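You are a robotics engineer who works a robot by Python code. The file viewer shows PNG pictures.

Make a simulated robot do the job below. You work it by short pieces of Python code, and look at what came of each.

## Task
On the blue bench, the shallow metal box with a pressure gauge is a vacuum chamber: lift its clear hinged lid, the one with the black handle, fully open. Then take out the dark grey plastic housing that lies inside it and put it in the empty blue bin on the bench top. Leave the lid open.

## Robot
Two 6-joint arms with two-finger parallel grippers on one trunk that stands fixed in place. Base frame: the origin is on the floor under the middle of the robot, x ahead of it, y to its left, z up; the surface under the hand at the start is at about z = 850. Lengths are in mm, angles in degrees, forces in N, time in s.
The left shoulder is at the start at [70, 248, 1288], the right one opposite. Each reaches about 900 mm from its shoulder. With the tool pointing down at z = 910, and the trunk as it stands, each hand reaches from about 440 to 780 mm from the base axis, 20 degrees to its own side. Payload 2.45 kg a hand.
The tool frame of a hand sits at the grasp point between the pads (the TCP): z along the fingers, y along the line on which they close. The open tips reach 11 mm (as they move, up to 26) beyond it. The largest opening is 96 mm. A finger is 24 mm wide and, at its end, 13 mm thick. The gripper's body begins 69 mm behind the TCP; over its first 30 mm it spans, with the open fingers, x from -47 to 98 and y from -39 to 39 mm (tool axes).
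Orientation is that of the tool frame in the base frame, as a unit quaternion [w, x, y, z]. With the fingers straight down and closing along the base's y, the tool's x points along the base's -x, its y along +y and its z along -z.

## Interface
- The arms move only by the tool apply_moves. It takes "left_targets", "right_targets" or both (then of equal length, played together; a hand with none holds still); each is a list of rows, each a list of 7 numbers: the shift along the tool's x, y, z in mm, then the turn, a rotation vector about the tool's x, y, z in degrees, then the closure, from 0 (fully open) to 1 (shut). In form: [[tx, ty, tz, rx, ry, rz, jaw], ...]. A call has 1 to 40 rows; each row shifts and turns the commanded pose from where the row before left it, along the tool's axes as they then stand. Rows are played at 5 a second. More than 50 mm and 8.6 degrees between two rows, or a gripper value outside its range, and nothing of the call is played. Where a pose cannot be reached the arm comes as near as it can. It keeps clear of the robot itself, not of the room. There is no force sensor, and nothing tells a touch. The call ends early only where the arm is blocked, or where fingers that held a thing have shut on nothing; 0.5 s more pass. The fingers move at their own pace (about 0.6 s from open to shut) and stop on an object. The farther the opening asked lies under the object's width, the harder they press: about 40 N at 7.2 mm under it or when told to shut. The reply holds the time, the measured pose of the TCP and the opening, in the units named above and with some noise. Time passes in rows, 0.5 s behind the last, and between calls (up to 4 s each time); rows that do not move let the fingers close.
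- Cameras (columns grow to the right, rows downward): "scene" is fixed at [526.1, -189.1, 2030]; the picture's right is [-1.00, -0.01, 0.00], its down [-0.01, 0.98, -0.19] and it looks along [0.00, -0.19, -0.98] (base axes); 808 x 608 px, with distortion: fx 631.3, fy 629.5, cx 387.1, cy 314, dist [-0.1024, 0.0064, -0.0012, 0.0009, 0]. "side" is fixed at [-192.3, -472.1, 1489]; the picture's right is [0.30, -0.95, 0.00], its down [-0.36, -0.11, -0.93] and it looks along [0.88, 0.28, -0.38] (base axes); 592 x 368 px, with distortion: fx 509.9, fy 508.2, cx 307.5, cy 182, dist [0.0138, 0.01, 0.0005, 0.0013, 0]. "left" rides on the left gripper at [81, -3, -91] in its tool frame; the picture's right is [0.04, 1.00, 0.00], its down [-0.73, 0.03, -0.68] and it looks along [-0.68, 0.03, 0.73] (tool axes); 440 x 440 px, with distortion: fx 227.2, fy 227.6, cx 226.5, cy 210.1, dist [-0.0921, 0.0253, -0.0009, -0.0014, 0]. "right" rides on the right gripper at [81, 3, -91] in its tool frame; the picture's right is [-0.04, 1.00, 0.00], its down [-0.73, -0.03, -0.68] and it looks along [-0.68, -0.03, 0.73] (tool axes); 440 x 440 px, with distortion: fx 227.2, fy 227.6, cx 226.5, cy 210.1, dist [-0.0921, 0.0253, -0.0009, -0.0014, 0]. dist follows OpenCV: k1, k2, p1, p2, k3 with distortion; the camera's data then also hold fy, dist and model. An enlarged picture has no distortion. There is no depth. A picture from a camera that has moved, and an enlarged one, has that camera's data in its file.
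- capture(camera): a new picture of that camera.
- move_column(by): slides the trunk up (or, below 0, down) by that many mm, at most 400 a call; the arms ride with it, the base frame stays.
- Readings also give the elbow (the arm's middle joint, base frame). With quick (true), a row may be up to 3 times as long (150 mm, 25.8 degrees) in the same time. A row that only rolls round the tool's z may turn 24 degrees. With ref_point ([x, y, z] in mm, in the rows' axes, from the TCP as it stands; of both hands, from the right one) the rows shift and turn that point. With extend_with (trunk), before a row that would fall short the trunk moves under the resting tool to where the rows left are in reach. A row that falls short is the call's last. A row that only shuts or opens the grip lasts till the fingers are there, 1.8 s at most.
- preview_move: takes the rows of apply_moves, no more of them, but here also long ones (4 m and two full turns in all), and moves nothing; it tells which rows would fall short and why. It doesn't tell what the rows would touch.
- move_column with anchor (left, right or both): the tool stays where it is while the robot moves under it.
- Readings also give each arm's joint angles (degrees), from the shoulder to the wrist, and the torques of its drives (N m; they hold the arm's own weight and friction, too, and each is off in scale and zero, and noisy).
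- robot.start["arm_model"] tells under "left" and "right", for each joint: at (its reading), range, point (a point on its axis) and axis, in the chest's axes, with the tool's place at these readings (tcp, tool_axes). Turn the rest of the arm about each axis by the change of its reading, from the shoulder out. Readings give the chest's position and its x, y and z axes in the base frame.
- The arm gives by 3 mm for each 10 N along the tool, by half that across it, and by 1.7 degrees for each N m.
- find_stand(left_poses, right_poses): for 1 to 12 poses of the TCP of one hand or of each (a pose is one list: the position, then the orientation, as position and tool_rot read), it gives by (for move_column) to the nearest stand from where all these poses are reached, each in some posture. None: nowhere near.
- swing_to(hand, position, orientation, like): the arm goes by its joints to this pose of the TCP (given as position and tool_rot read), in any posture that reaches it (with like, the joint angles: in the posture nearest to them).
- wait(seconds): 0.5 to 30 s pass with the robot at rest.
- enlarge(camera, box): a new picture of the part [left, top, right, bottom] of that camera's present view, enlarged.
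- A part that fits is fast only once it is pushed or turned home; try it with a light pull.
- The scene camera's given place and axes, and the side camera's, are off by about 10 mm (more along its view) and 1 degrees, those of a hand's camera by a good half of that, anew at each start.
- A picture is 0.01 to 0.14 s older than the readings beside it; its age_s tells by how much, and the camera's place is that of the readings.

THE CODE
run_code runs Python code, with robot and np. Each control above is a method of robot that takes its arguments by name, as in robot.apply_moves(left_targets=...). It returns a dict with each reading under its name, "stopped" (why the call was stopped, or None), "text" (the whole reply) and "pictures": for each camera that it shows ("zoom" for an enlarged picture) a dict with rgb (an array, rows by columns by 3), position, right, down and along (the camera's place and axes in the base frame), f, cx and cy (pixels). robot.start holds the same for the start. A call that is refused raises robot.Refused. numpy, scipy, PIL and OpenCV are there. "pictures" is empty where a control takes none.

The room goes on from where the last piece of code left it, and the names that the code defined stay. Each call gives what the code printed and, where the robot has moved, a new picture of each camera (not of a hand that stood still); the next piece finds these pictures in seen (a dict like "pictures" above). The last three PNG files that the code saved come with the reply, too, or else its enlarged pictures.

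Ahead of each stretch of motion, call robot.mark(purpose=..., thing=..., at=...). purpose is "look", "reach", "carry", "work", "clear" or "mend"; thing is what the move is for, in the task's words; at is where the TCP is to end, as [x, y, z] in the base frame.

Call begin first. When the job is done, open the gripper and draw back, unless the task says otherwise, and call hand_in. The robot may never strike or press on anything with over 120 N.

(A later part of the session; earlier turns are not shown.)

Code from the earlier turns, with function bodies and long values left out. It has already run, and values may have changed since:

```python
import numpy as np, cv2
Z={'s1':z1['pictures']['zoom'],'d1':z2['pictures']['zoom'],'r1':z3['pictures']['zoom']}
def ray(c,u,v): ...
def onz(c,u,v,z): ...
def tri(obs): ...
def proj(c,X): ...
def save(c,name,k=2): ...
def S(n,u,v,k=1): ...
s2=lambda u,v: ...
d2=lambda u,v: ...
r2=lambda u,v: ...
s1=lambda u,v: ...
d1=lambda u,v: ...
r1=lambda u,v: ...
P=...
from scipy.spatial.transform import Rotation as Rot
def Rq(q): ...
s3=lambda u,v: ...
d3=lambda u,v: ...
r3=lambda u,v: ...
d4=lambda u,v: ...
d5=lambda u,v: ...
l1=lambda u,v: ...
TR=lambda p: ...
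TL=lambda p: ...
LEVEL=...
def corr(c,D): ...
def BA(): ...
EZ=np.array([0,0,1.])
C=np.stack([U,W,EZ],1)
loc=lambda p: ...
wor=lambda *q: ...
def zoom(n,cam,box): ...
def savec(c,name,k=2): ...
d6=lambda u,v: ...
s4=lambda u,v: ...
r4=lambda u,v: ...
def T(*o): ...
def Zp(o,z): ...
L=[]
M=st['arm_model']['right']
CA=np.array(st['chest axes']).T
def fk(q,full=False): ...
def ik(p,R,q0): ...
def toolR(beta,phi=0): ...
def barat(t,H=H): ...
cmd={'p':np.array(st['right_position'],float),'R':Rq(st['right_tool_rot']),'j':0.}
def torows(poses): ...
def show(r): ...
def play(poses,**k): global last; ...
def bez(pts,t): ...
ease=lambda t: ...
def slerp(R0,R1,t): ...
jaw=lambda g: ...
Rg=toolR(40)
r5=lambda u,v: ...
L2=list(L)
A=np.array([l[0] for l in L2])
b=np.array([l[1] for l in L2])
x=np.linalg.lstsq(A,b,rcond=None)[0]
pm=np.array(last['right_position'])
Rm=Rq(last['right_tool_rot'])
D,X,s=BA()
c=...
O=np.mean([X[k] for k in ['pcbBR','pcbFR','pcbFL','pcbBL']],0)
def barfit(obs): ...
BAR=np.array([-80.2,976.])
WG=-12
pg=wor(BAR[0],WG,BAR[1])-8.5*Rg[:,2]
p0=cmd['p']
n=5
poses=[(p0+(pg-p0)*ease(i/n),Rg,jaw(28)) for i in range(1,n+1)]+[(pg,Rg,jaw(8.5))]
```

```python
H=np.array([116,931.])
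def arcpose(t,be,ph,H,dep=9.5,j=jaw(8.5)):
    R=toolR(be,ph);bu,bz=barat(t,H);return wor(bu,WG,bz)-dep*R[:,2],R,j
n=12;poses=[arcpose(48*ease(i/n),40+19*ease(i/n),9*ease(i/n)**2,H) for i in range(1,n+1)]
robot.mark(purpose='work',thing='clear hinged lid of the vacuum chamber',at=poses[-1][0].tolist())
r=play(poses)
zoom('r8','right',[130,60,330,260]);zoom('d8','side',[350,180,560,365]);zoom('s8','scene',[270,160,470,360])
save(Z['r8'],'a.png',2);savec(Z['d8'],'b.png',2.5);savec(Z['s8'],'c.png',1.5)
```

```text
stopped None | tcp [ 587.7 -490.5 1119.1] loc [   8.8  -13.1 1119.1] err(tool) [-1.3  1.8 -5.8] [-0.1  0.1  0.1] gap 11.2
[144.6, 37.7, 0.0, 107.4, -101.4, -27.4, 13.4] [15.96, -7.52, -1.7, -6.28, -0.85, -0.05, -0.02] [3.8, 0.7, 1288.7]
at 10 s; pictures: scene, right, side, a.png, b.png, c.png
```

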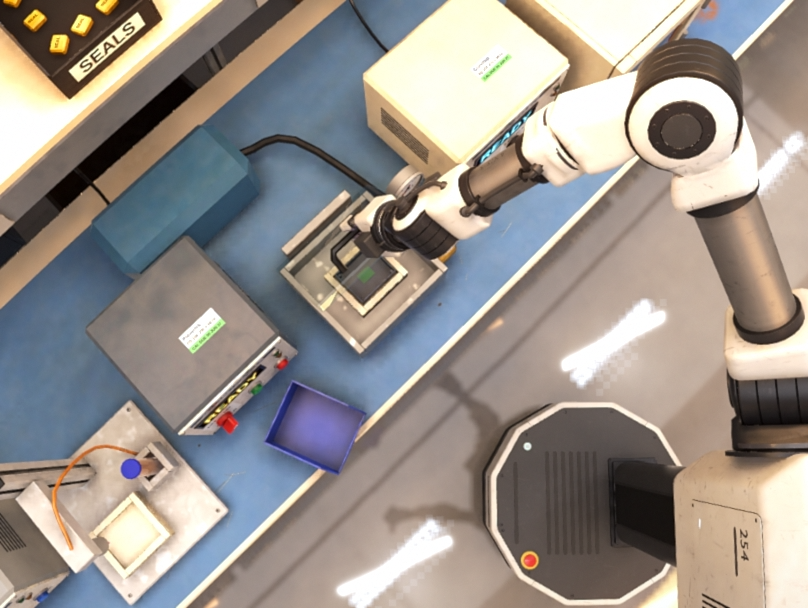

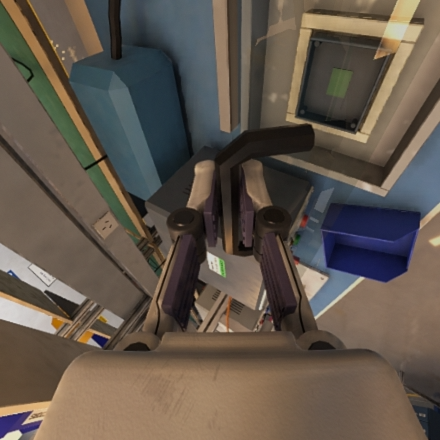

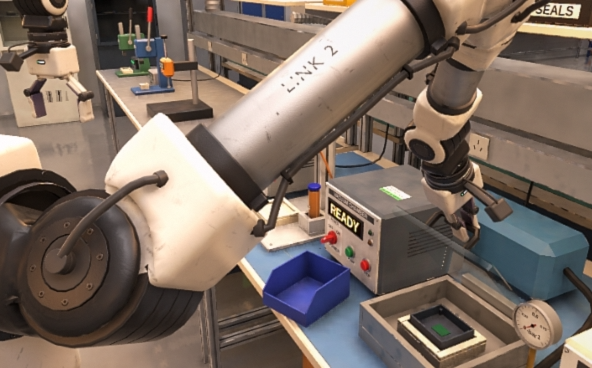

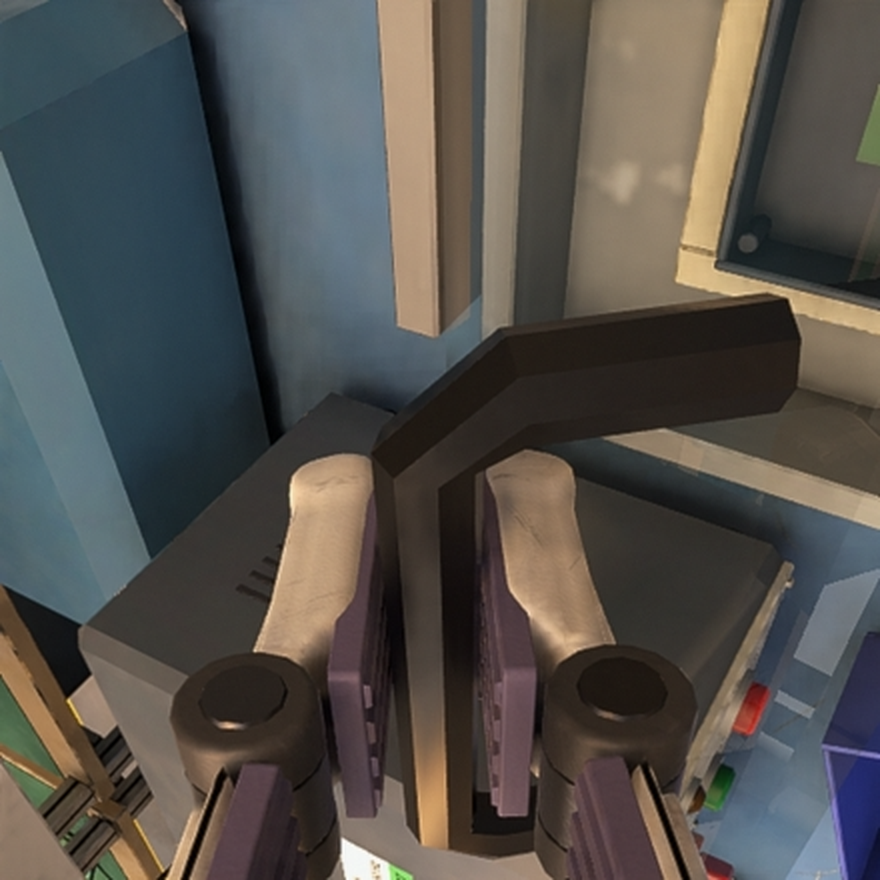

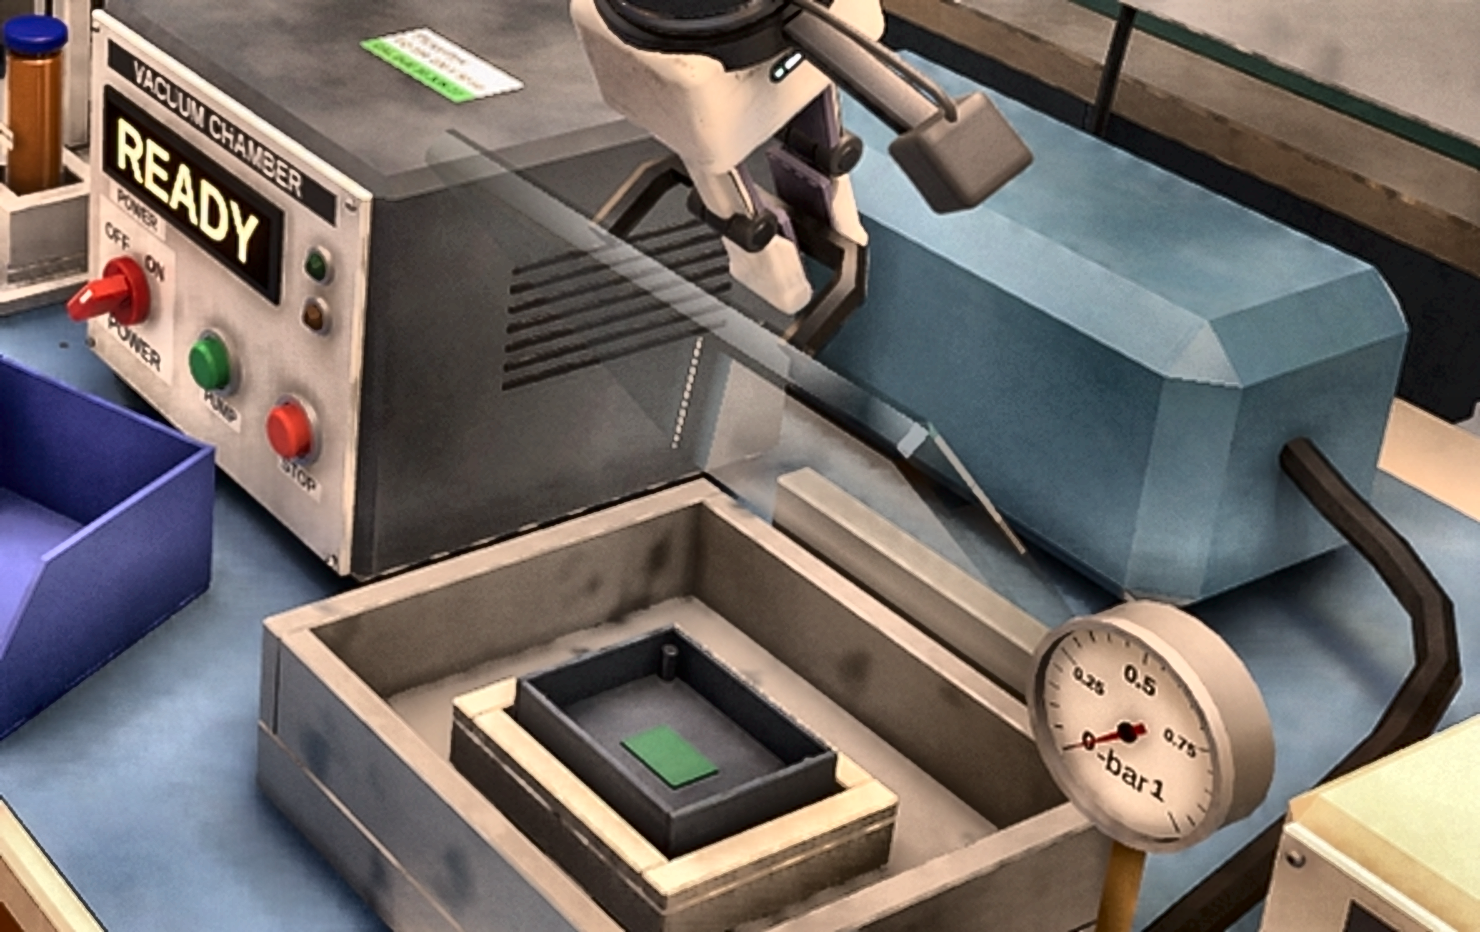

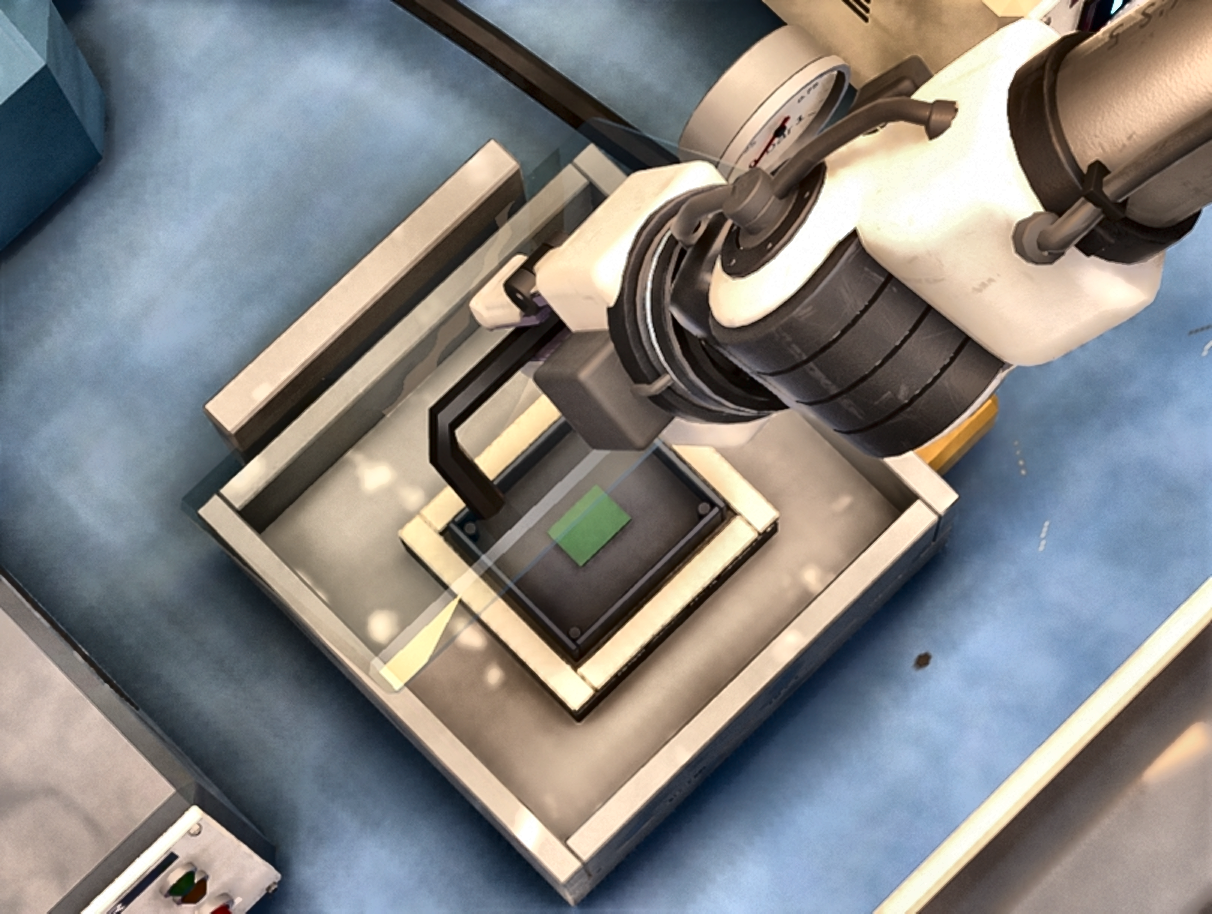

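```python
d8=lambda u,v:S('d8',u,v,2.5); s8=lambda u,v:S('s8',u,v,1.5); r8=lambda u,v:S('r8',u,v,2); r7=lambda u,v:S('r7',u,v,2)
def Wp(o,w):
    p,d=ray(corr(o[0],D),o[1],o[2]);p=loc(p);d=C.T@d;return p+d*(w-p[1])/d[1]
print('FLtop',T(d8(452,128),s8(372,662)),'FLbot',T(d8(426,152),s8(397,692)))
print('FRtop',Wp(d8(929,420),-111.5),'FRbot',Wp(d8(902,456),-111.5))
print('closed FLtop',Wp(d3(840,464),111.5),Wp(d3(840,505),111.5))
print('BLtop',Zp(s8(181,498),945),Zp(s8(181,498),940),Zp(s8(590,116),945))
print('handleL',T(s8(436,413),d8(678,158)))
print('foot now',Wp(r8(789,352),-45.5),'closed',Wp(r7(668,266),-45.5))
print('elbow now',Wp(r8(394,477),-37.5),'closed',Wp(r7(384,429),-37.5))
c=corr(Z['r8'],D)
for k in ['postBL','hBL','hingeL_back','hingeL_front','pcbBL']: print(k,(proj(c,X[k])[0]+.5)*2-.5)
zoom('d9','side',[420,245,500,300]);zoom('s9','scene',[265,235,335,295]);zoom('r9','right',[200,90,290,180])
savec(Z['d9'],'a.png',2);savec(Z['s9'],'b.png',1);savec(Z['r9'],'c.png',2)
```

```text
FLtop (array([ -28.3,  111. , 1107.7]), [0.8, 0.8]) FLbot (array([ -39.3,  111.4, 1100.4]), [0.3, 0.3])
FRtop [ -28.2 -111.5 1106.7] FRbot [ -36.8 -111.5 1097.3]
closed FLtop [-104.6  111.5  940.5] [-104.   111.5  927.7]
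BLtop [111.4 110.9 945. ] [113.1 110.7 940. ] [ 111.3 -112.1  945. ]
handleL (array([  13.9,   39.9, 1117.1]), [2.4, 2.4])
foot now [ -17.3  -45.5 1089.8] closed [-83.2 -45.5 940.3]
elbow now [  13.4  -37.5 1117.8] closed [-79.  -37.5 981.5]
postBL [741.9 238.9]
hBL [709.5 263.6]
hingeL_back [393.3 322.8]
hingeL_front [433.3 335.7]
pcbBL [850.3 153.9]
at 10 s; pictures: a.png, b.png, c.png
```

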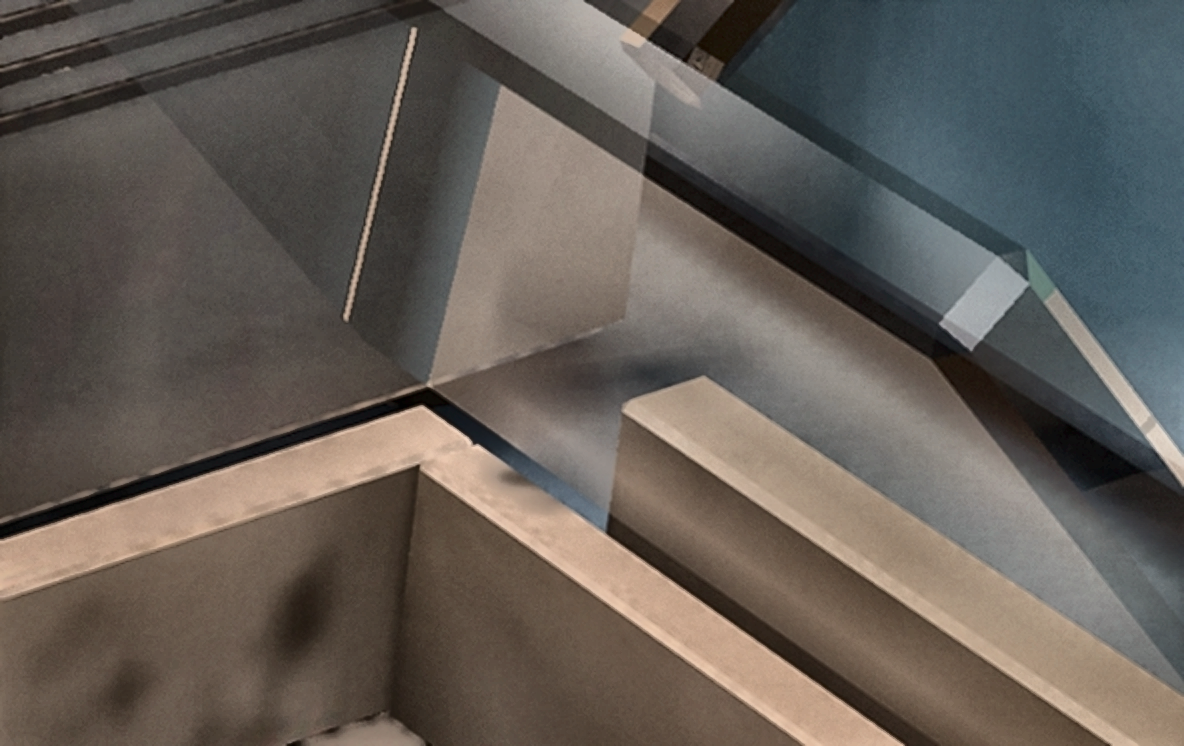

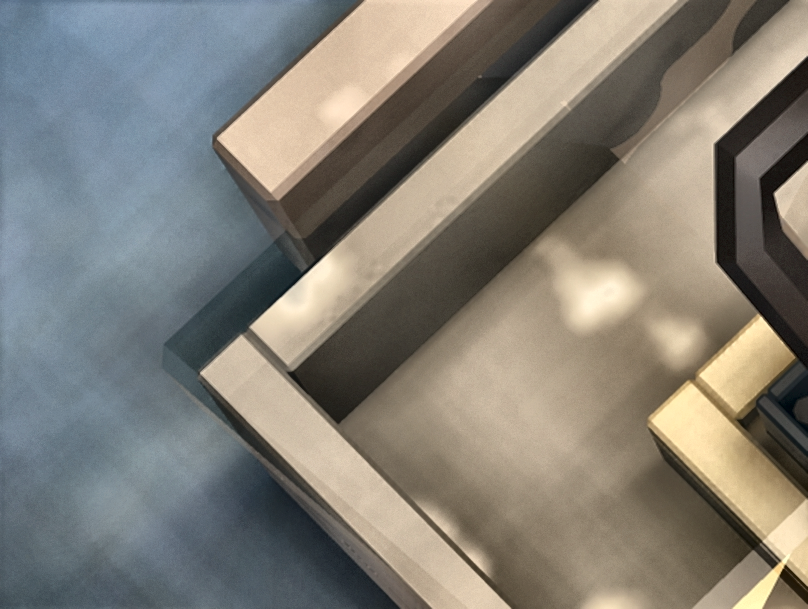

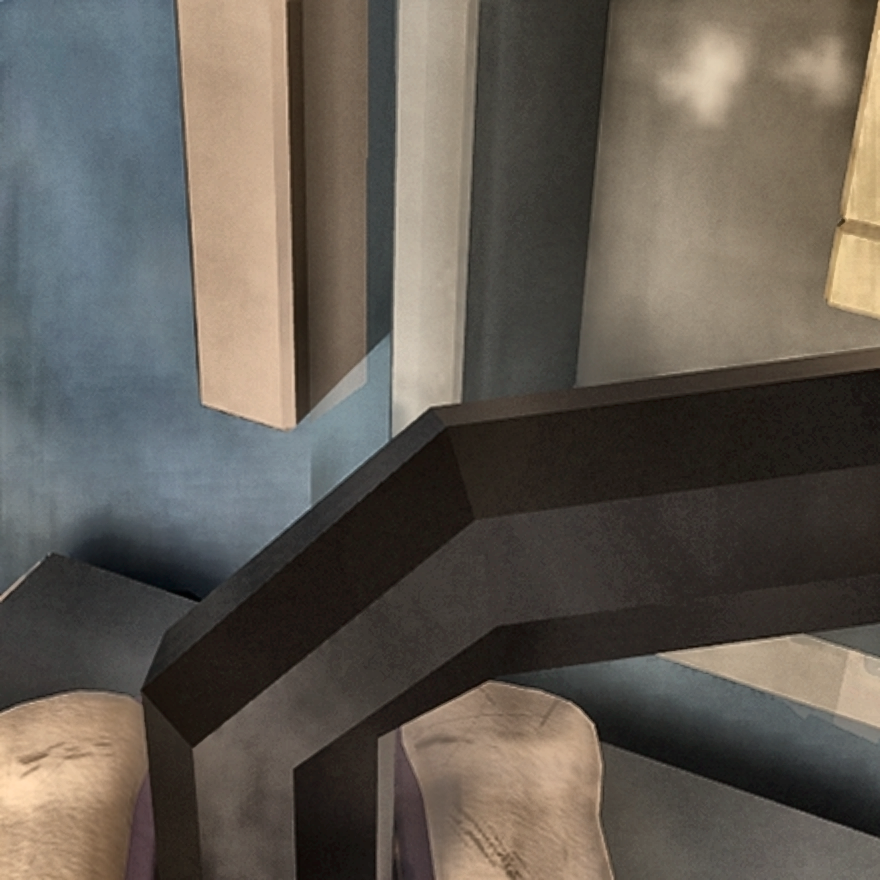

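```python
H=np.array([113.5,941.])
n=12;poses=[arcpose(49.5+47.5*ease(i/n),59+23*ease(i/n),9+16*ease(i/n)**1.5,H) for i in range(1,n+1)]
q=last['right_joint angles']
for p,R,j in poses: q,e=ik(p-[4,0,0],R,q);print(loc(p),q,round(e,1))
ext=[arcpose(98,81,25,H,14),arcpose(99.5,79,25,H,20),arcpose(101,77,25,H,26)]
print(robot.preview_move(right_targets=torows(poses+ext))['text'])
```

```text
[  12.3  -13.5 1120.7] [144.8  37.7   0.  106.8 -99.1 -27.3  11. ] 0.0
[  20.4  -13.5 1125. ] [144.7  37.9   0.  104.3 -91.8 -26.7   3.5] 0.0
[  32.8  -13.6 1130.7] [144.3  38.2   0.  100.3 -80.5 -26.2  -8.3] 0.0
[  48.9  -13.8 1136.7] [143.3  38.6   0.   95.  -65.9 -26.5 -23.4] 0.0
[  67.7  -14.1 1141.8] [141.4  38.8   0.   88.3 -49.9 -28.3 -39.6] 0.0
[  88.1  -14.4 1145.2] [138.5  38.9   0.   80.6 -34.4 -31.9 -54.7] 0.0
[ 108.7  -14.8 1146.5] [134.6  38.9   0.   71.9 -21.1 -37.  -67.1] 0.0
[ 128.2  -15.1 1145.8] [129.7  38.6   0.   62.6 -10.1 -43.4 -76.2] 0.0
[ 145.3  -15.5 1143.6] [124.2  38.3   0.   52.9  -1.5 -50.3 -82.3] 0.0
[ 158.7  -15.8 1140.8] [118.6  38.    0.   43.4   5.3 -57.  -85.8] 0.0
[ 167.5  -15.9 1138.5] [113.8  37.7   0.   35.3   9.9 -62.5 -87.3] 0.0
[ 170.6  -16.  1137.5] [111.6  37.5   0.   31.7  11.8 -64.9 -87.6] 0.0
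every row is in reach
at 10 s; pictures: scene, side
```

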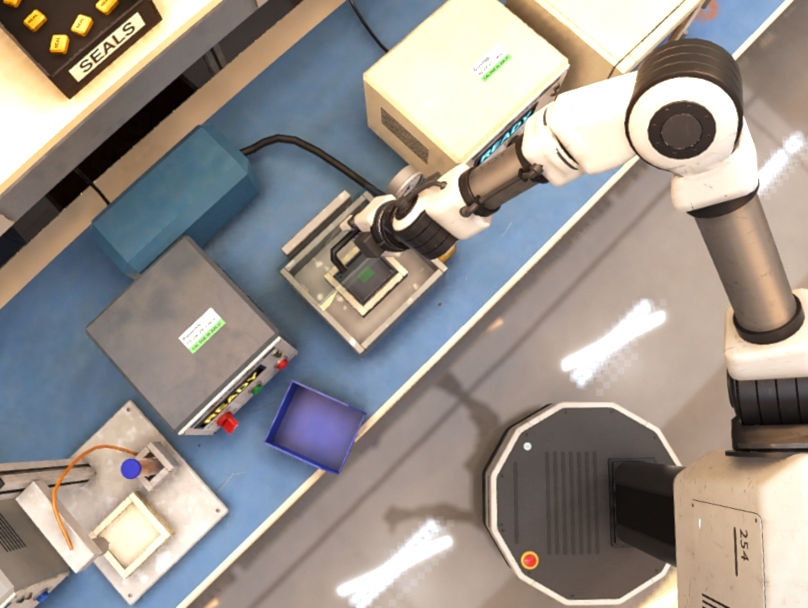

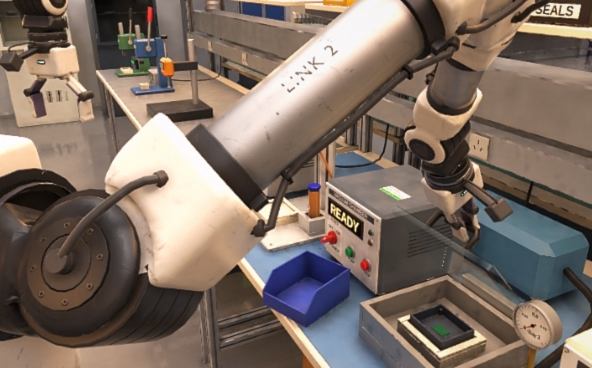

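```python
robot.mark(purpose='work',thing='clear hinged lid of the vacuum chamber',at=poses[-1][0].tolist())
r=play(poses)
zoom('r10','right',[130,60,350,280]);zoom('d10','side',[420,130,592,330]);zoom('s10','scene',[240,110,420,290])
save(Z['r10'],'a.png',2);savec(Z['d10'],'b.png',2.5);savec(Z['s10'],'c.png',1.5)
```

```text
stopped None | tcp [ 698.8 -604.9 1136.5] loc [ 168.2  -15.4 1136.5] err(tool) [-0.2  2.5  0.9] [-0.3 -0.  -0.1] gap 11.2
[113.1, 37.9, 0.0, 33.8, 11.1, -64.0, -87.8] [23.03, -2.86, -1.84, -8.42, -0.24, 1.61, 0.0] [6.3, -1.5, 1288.1]
at 12 s; pictures: scene, right, side, a.png, b.png, c.png
```

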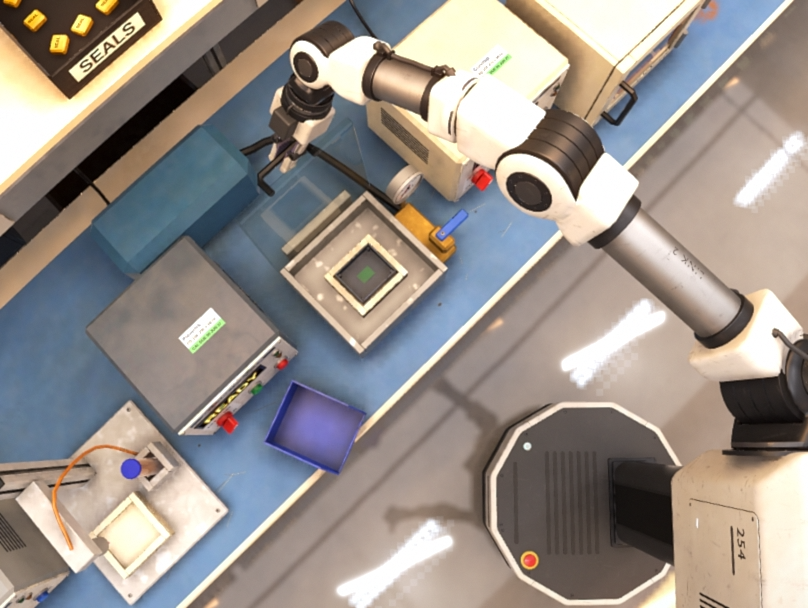

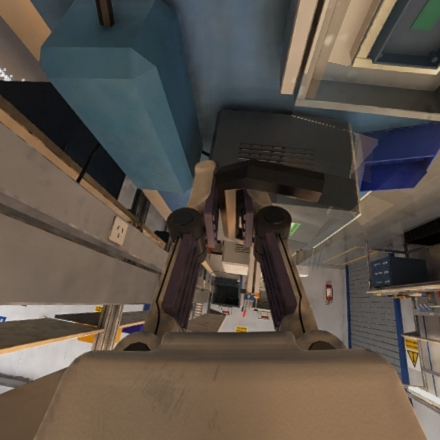

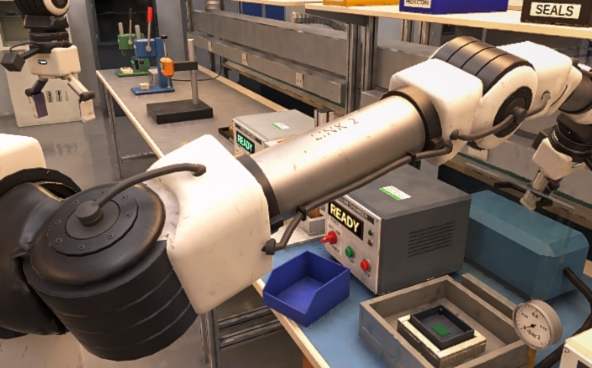

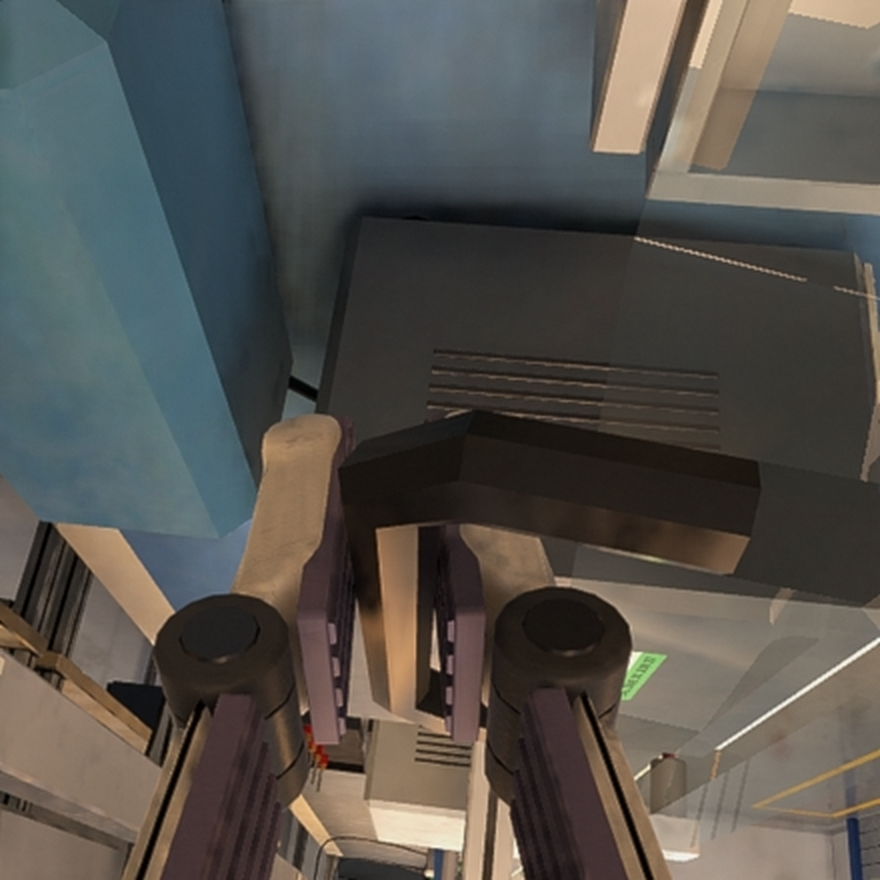

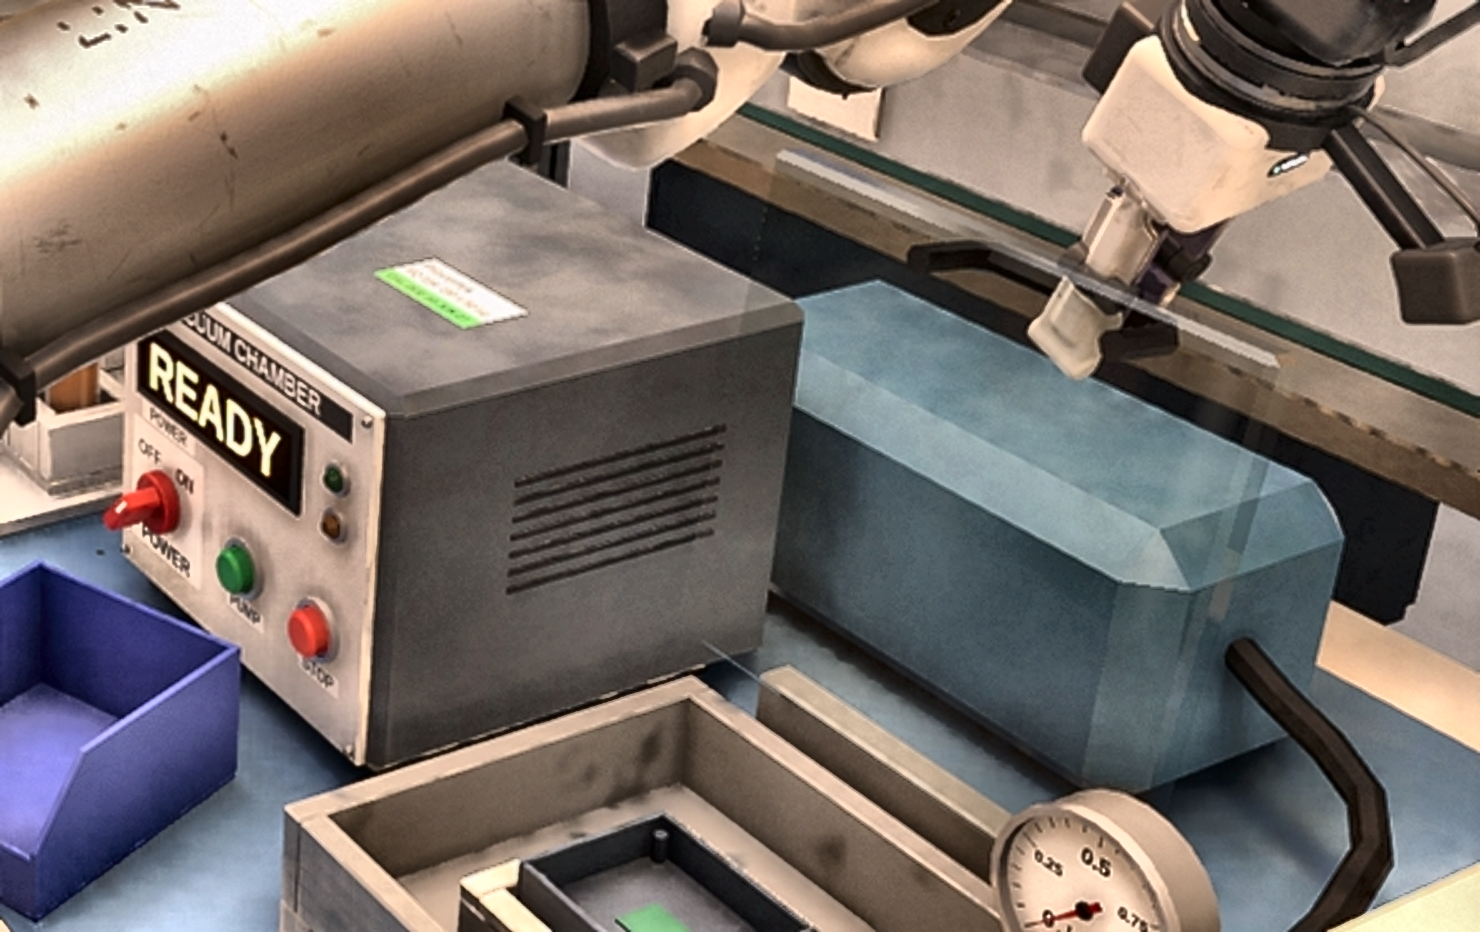

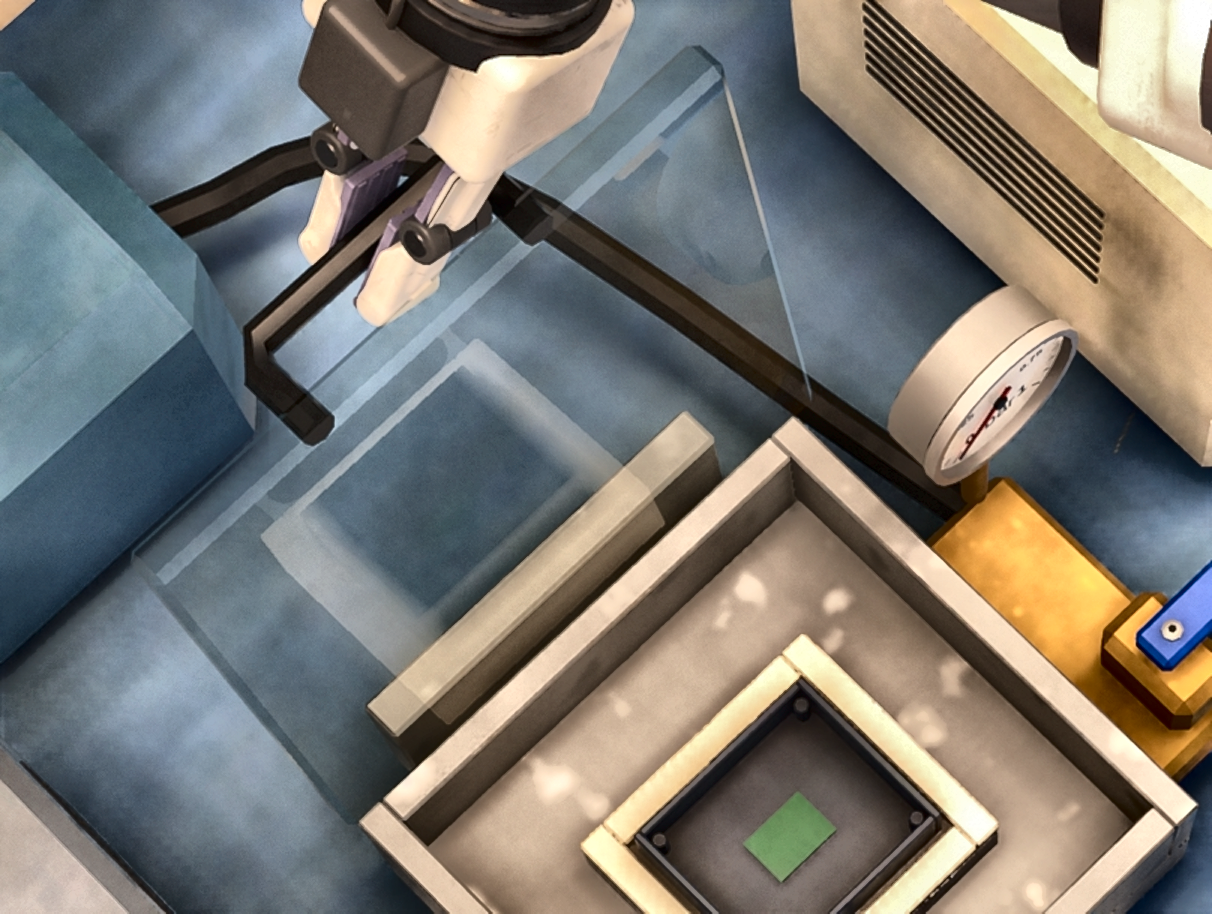

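```python
d10=lambda u,v:S('d10',u,v,2.5); s10=lambda u,v:S('s10',u,v,1.5)
a,e=T(d10(777,158),s10(159,586));b,e2=T(d10(1276,368),s10(723,73));print(a,e,b,e2)
print('bottom rear', Wp(d10(703,641),111.5), Wp(s10(810,398),-111.5))
def ang(p,p0=(-104.3,926.5)):
    d=np.array([p[0],p[2]])-H;d0=np.array(p0)-H
    return np.degrees(np.arctan2(d[1],-d[0])-np.arctan2(d0[1],-d0[0])),np.linalg.norm(d),np.linalg.norm(d0)
print(ang(a),ang(b))
def axes(q):
    R=np.eye(3);out=[]
    for i in range(7):
        a=np.array(M['axis'][i]);out.append(CA@R@a)
        if i!=2: R=R@Rot.from_rotvec(a/np.linalg.norm(a)*np.radians(q[i]-M['at'][i])).as_matrix()
    return out
for q,t in [([170.2,43.3,0,106.6,-46.7,-68.4,12.1],[-.06,.17]),([121.6,10.4,0,132.2,-144.9,-62.2,92.7],[-.07,-.89]),([117.4,15.5,0,124.3,-147.2,-60.5,88],[-.3,.01]),([144.6,37.7,0,107.4,-101.4,-27.4,13.4],[-.85,-.05]),(last['right_joint angles'],[-.24,1.61])]:
    p,R,pts=fk(q,1);A=axes(q)
    print(t,'grav',[round(A[i]@np.cross(R[:,2],EZ),2) for i in (4,5)],'per N of -y push',[round(A[i]@np.cross((p-pts[5])/1000,-R[:,1]),3) for i in (4,5)])
```

```text
[ 124.7  112.5 1161.2] [0.2, 0.2] [ 124.7 -113.3 1160.8] [0.6, 0.6]
bottom rear [115.4 111.5 939.8] [ 100.3 -111.5  954. ]
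(np.float64(96.7150383654903), np.float64(220.50161787090926), np.float64(218.28213394595537)) (np.float64(96.73447856662554), np.float64(220.04956924699772), np.float64(218.28213394595537))
[-0.06, 0.17] grav [np.float64(-0.0), np.float64(0.0)] per N of -y push [np.float64(-0.188), np.float64(-0.043)]
[-0.07, -0.89] grav [np.float64(0.03), np.float64(-0.77)] per N of -y push [np.float64(0.009), np.float64(-0.206)]
[-0.3, 0.01] grav [np.float64(-0.03), np.float64(-0.77)] per N of -y push [np.float64(-0.006), np.float64(-0.206)]
[-0.85, -0.05] grav [np.float64(-0.24), np.float64(0.01)] per N of -y push [np.float64(-0.092), np.float64(-0.048)]
[-0.24, 1.61] grav [np.float64(0.37), np.float64(0.15)] per N of -y push [np.float64(-0.007), np.float64(0.206)]
at 12 s; pictures: none, as the robot has not moved
```

```python
def slidepose(t,be,dep,g):
    p,R,j=arcpose(t,be,25,H,dep,jaw(g));return p-R[:,1]*(g-11.2)/2,R,j
poses=[slidepose(97,82,10,15),slidepose(97.5,82,13,15),slidepose(98.3,81.7,17,15),slidepose(99,81.5,21,15)]
print(robot.preview_move(right_targets=torows(poses))['text'])
robot.mark(purpose='work',thing='clear hinged lid of the vacuum chamber',at=poses[-1][0].tolist())
r=play(poses)
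zoom('r11','right',[130,60,350,280]);zoom('d11','side',[420,130,592,330]);zoom('s11','scene',[240,110,420,290])
save(Z['r11'],'a.png',2);savec(Z['d11'],'b.png',2.5);savec(Z['s11'],'c.png',1.5)
```

```text
every row is in reach
stopped None | tcp [ 703.  -614.9 1145.4] loc [ 178.3  -19.5 1145.4] err(tool) [-0.9 -0.7  1.2] [-0.2  0.2 -0.2] gap 15.7
[110.1, 37.5, 0.0, 27.0, 12.3, -67.8, -87.6] [24.17, -3.73, -1.59, -8.66, 0.54, 1.18, 0.03] [5.3, -2.2, 1288.0]
at 14 s; pictures: scene, right, side, a.png, b.png, c.png
```

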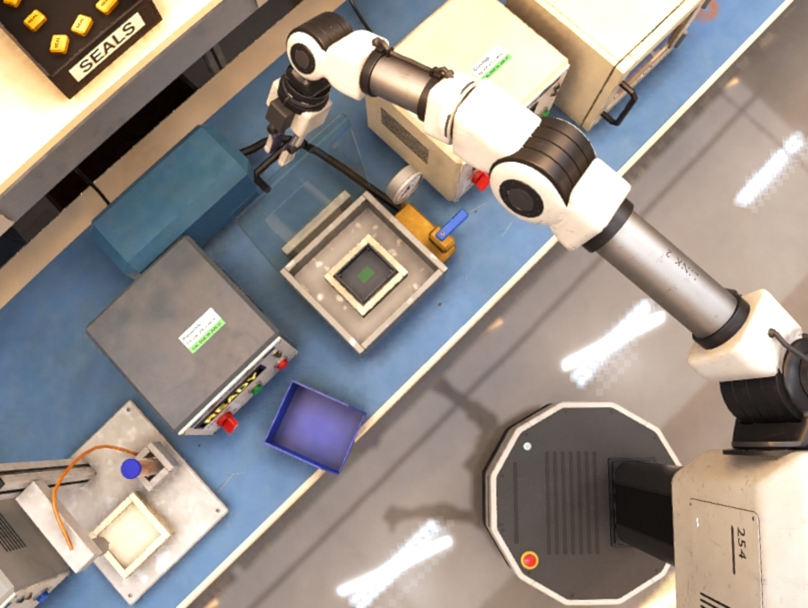

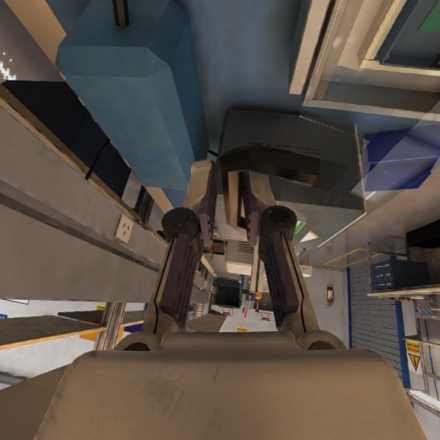

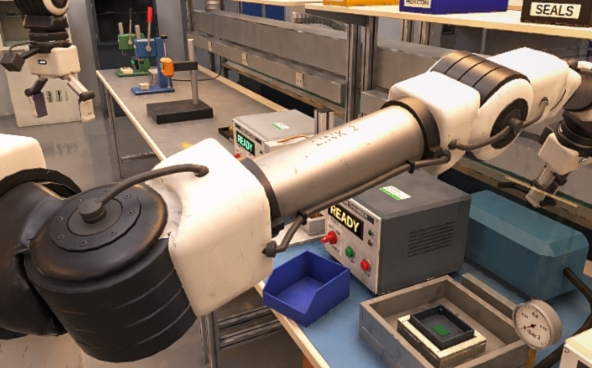

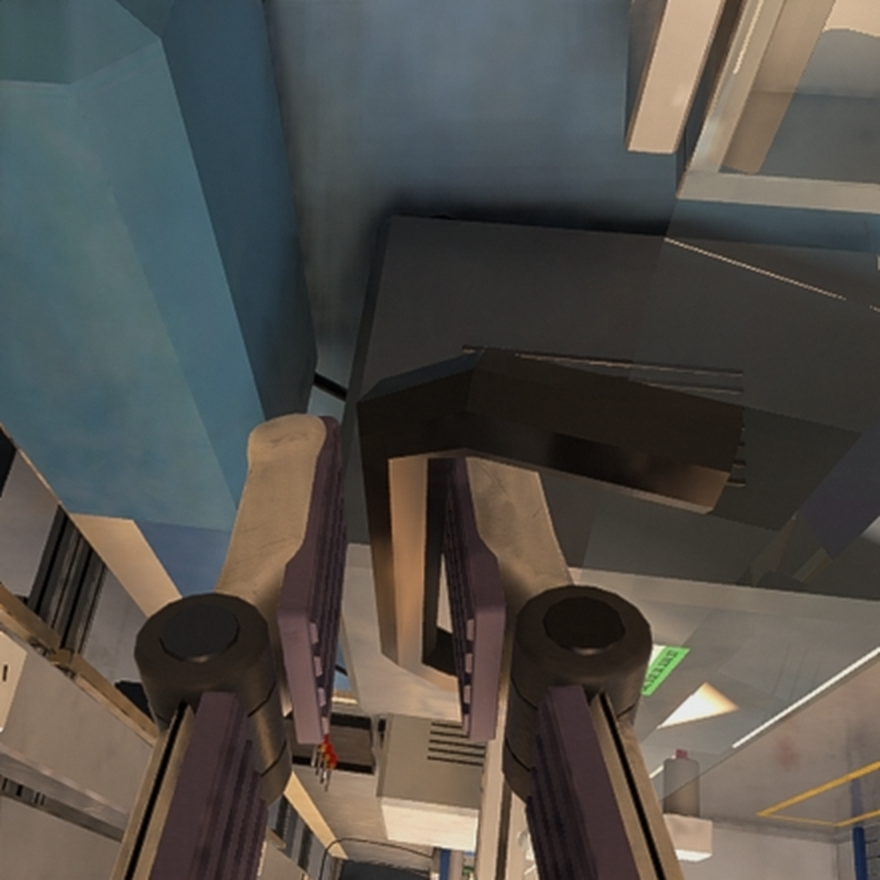

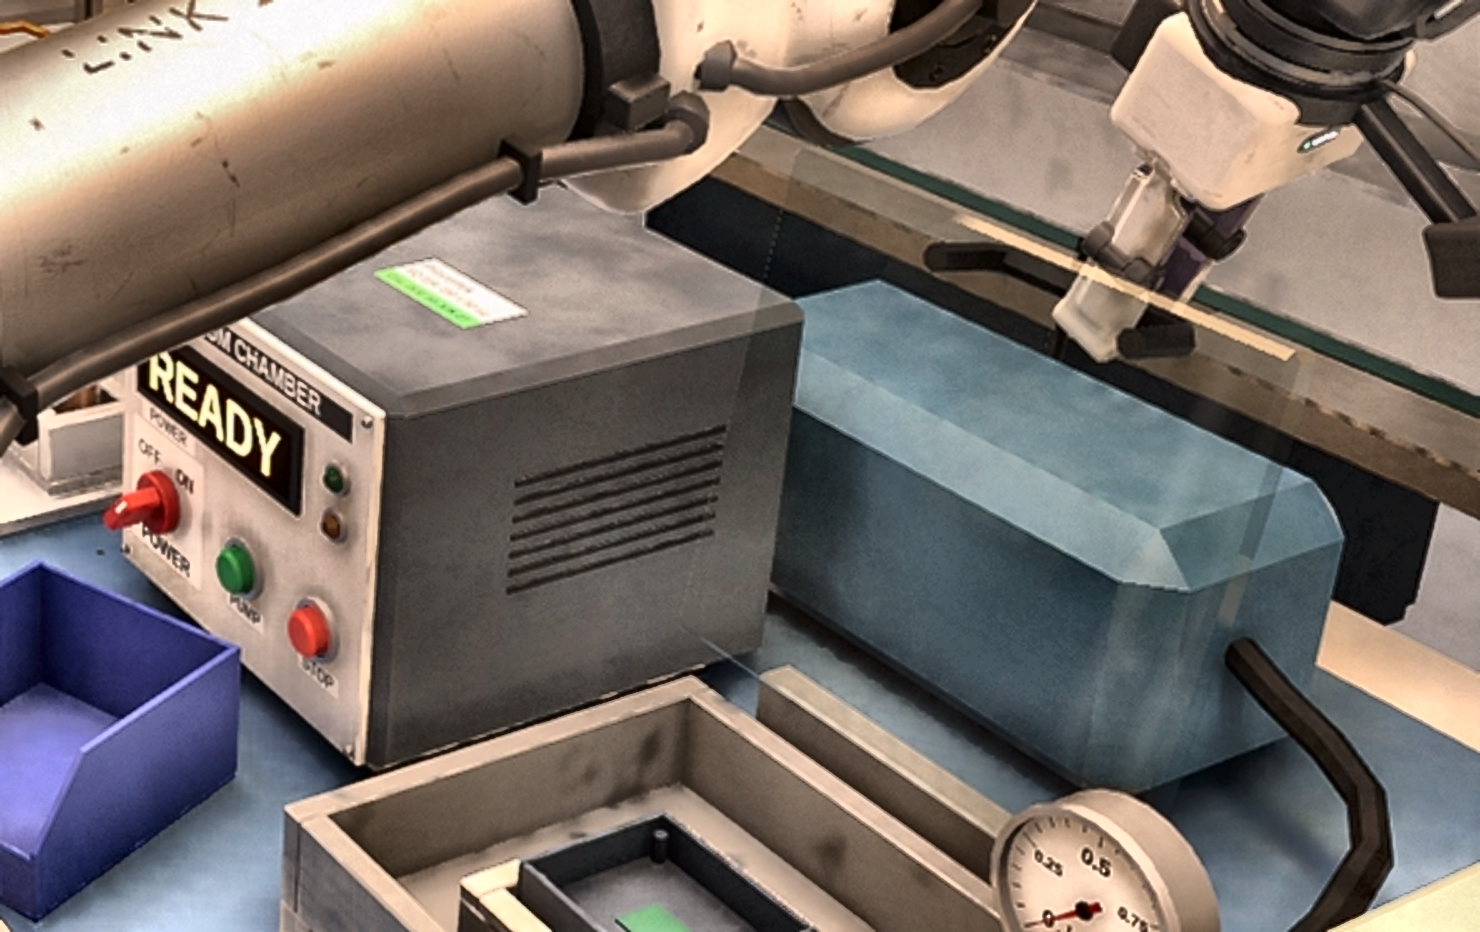

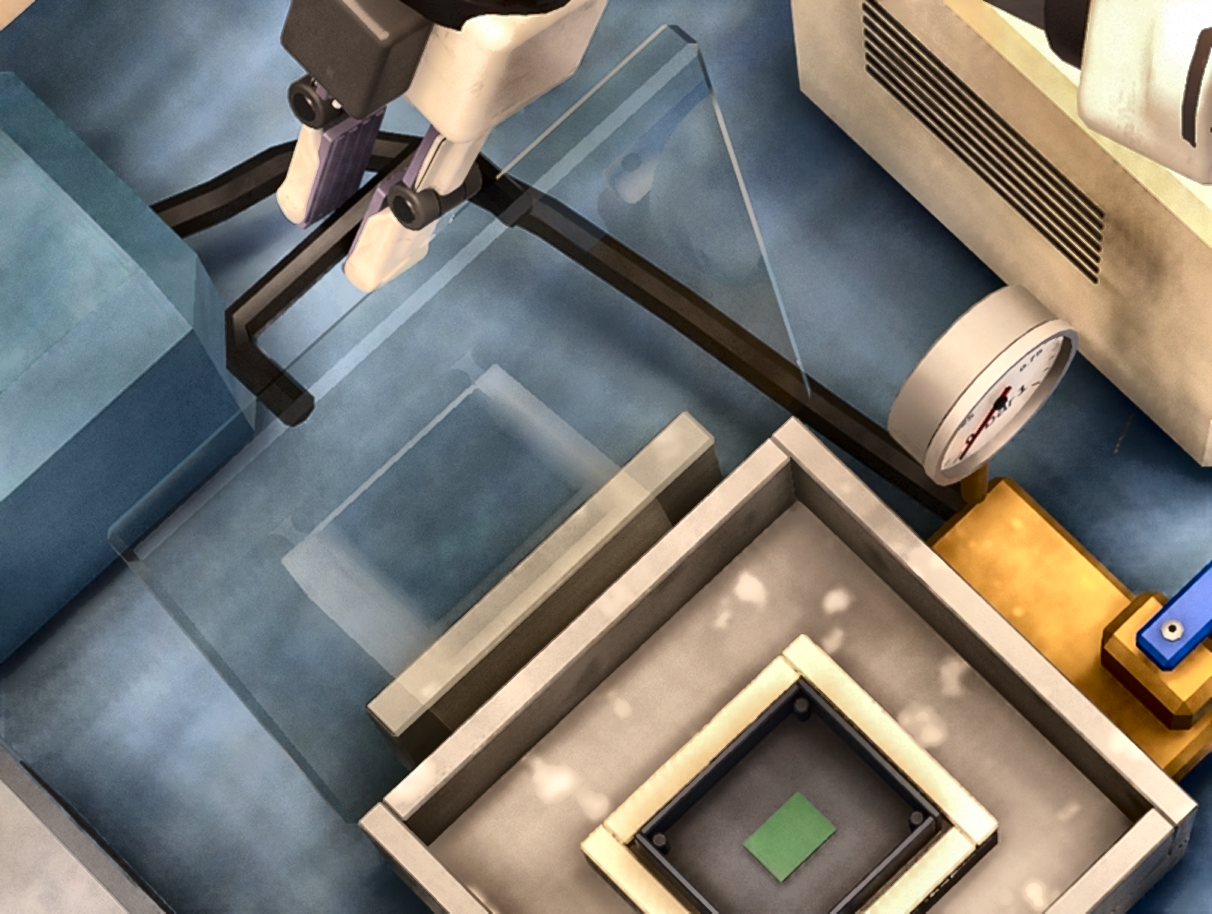

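```python
d11=lambda u,v:S('d11',u,v,2.5); s11=lambda u,v:S('s11',u,v,1.5)
b,e2=T(d11(1292,361),s11(698,48));print(b,e2,ang(b),ang(Wp(s11(134,563),112.5)))
TH=99.3
H2=np.array([113.3,942.5])
def lidframe(t):
    t=np.radians(t);return np.array([-np.cos(t),0,np.sin(t)]),np.array([np.sin(t),0,np.cos(t)])  # along, top normal
def spheres(g):
    h=g/2;out=[]
    for sgn in (1,-1):
        for x in (-6,6):
            for z in np.linspace(-10,21,6): out.append((x,sgn*(h+6.5),z,6.5))
            out.append((x,sgn*(h+12.5),-19,7.5))
            for z in (-35,-50): out.append((x,sgn*(h/2+18),z,8))
        for x in (-20,20): out.append((x,sgn*33,-75,6))
    out.append((85,0,-91,25))
    return np.array(out)
def lidgap(p,R,t,g=15.7):
    s=spheres(g);c=(p+s[:,:3]@R.T-O)@C-np.array([H2[0],0,H2[1]]);a,nn=lidframe(t)
    q=np.stack([c@a-110.5,c[:,1],c@nn+7.2],1);d=np.abs(q)-[108,113,7.2]
    return (np.linalg.norm(np.maximum(d,0),axis=1)+np.minimum(d.max(1),0)-s[:,3]).min()
Rp=toolR(70,0)
def pushpose(t,off=0,rad=197):
    a,nn=lidframe(t);cs=np.array([H2[0],-8,H2[1]])+rad*a-(14.4+6.5+off)*nn
    return wor(*cs)-Rp@np.array([0,-14.35,21]),Rp,jaw(15)
from scipy.interpolate import CubicSpline
tip=lambda p,R:loc(p+27*R[:,2])
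t0=tip(cmd['p'],cmd['R']);t1=tip(*pushpose(TH,4)[:2]);print(t0,t1)
way=np.array([t0,[179,-10,1150],[170,-11,1177],[145,-10,1187],[115,-9,1180],[102,-8,1158],t1])
dd=np.r_[0,np.cumsum(np.linalg.norm(np.diff(way,axis=0),axis=1))];sp=CubicSpline(dd/dd[-1],way,bc_type='natural')
n=12;poses=[]
for i in range(1,n+1):
    t=.5*ease(i/n)+.5*i/n;k=ease((t-.15)/.85);R=toolR(81.5-11.5*k,25*(1-k));poses.append((wor(*sp(t))-27*R[:,2],R,jaw(15)))
poses+=[pushpose(100),pushpose(101.2)]
q=last['right_joint angles']
for p,R,j in poses: q,e=ik(p-[4,0,0],R,q);print(tip(p,R),round(lidgap(p,R,TH),1),q,round(e,1))
print(robot.preview_move(right_targets=torows(poses))['text'])
```

```text
[ 134.7 -112.7 1161.3] [0.4, 0.4] (np.float64(99.31150293185352), np.float64(221.30756506977772), np.float64(218.28213394595537)) (np.float64(100.29336323407418), np.float64(215.55751368587963), np.float64(218.28213394595537))
[ 181.1   -9.5 1121.7] [ 109.1   -8.  1130.4]
[ 180.6   -9.6 1130.2] 2.4 [110.5  37.5   0.   26.5  12.1 -68.7 -87.2] 0.0
[ 179.8   -9.8 1141.8] 7.6 [111.5  37.5   0.   26.3  11.3 -69.6 -86.6] 0.0
[ 178.2  -10.3 1156.2] 8.2 [113.4  37.3   0.   26.9   9.8 -70.3 -85.7] 0.0
[ 173.7  -10.9 1171.6] 11.2 [117.7  37.    0.   31.5   5.3 -68.3 -83.9] 0.0
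[ 162.1  -10.8 1182.7] 18.3 [124.4  36.4   0.   41.3  -2.4 -63.  -80. ] 0.0
[ 144.4  -10.  1187.1] 21.4 [130.9  35.6   0.   52.3 -11.9 -56.8 -73.3] 0.0
[ 126.4   -9.4 1185.6] 27.2 [135.3  34.4   0.   61.5 -21.4 -52.  -65. ] 0.0
[ 111.8   -8.8 1177.2] 21.4 [137.3  33.    0.   68.3 -29.8 -48.5 -56.7] 0.0
[ 103.3   -8.2 1163.6] 16.7 [137.4  31.7   0.   72.4 -35.9 -46.1 -49.9] 0.0
[ 102.2   -7.9 1150. ] 13.8 [136.1  30.8   0.   73.7 -39.3 -44.7 -46. ] 0.0
[ 105.5   -7.9 1138.8] 8.9 [134.5  30.3   0.   73.3 -40.4 -43.9 -44.6] 0.0
[ 109.1   -8.  1130.4] 4.0 [133.2  30.3   0.   72.6 -40.3 -43.3 -44.6] 0.0
[ 115.5   -8.  1129.6] -2.4 [132.1  30.2   0.   70.6 -39.  -43.8 -46.1] 0.0
[ 119.6   -8.  1129.3] -6.5 [131.5  30.2   0.   69.3 -38.2 -44.2 -47.1] 0.0
every row is in reach
at 14 s; pictures: scene, side
```

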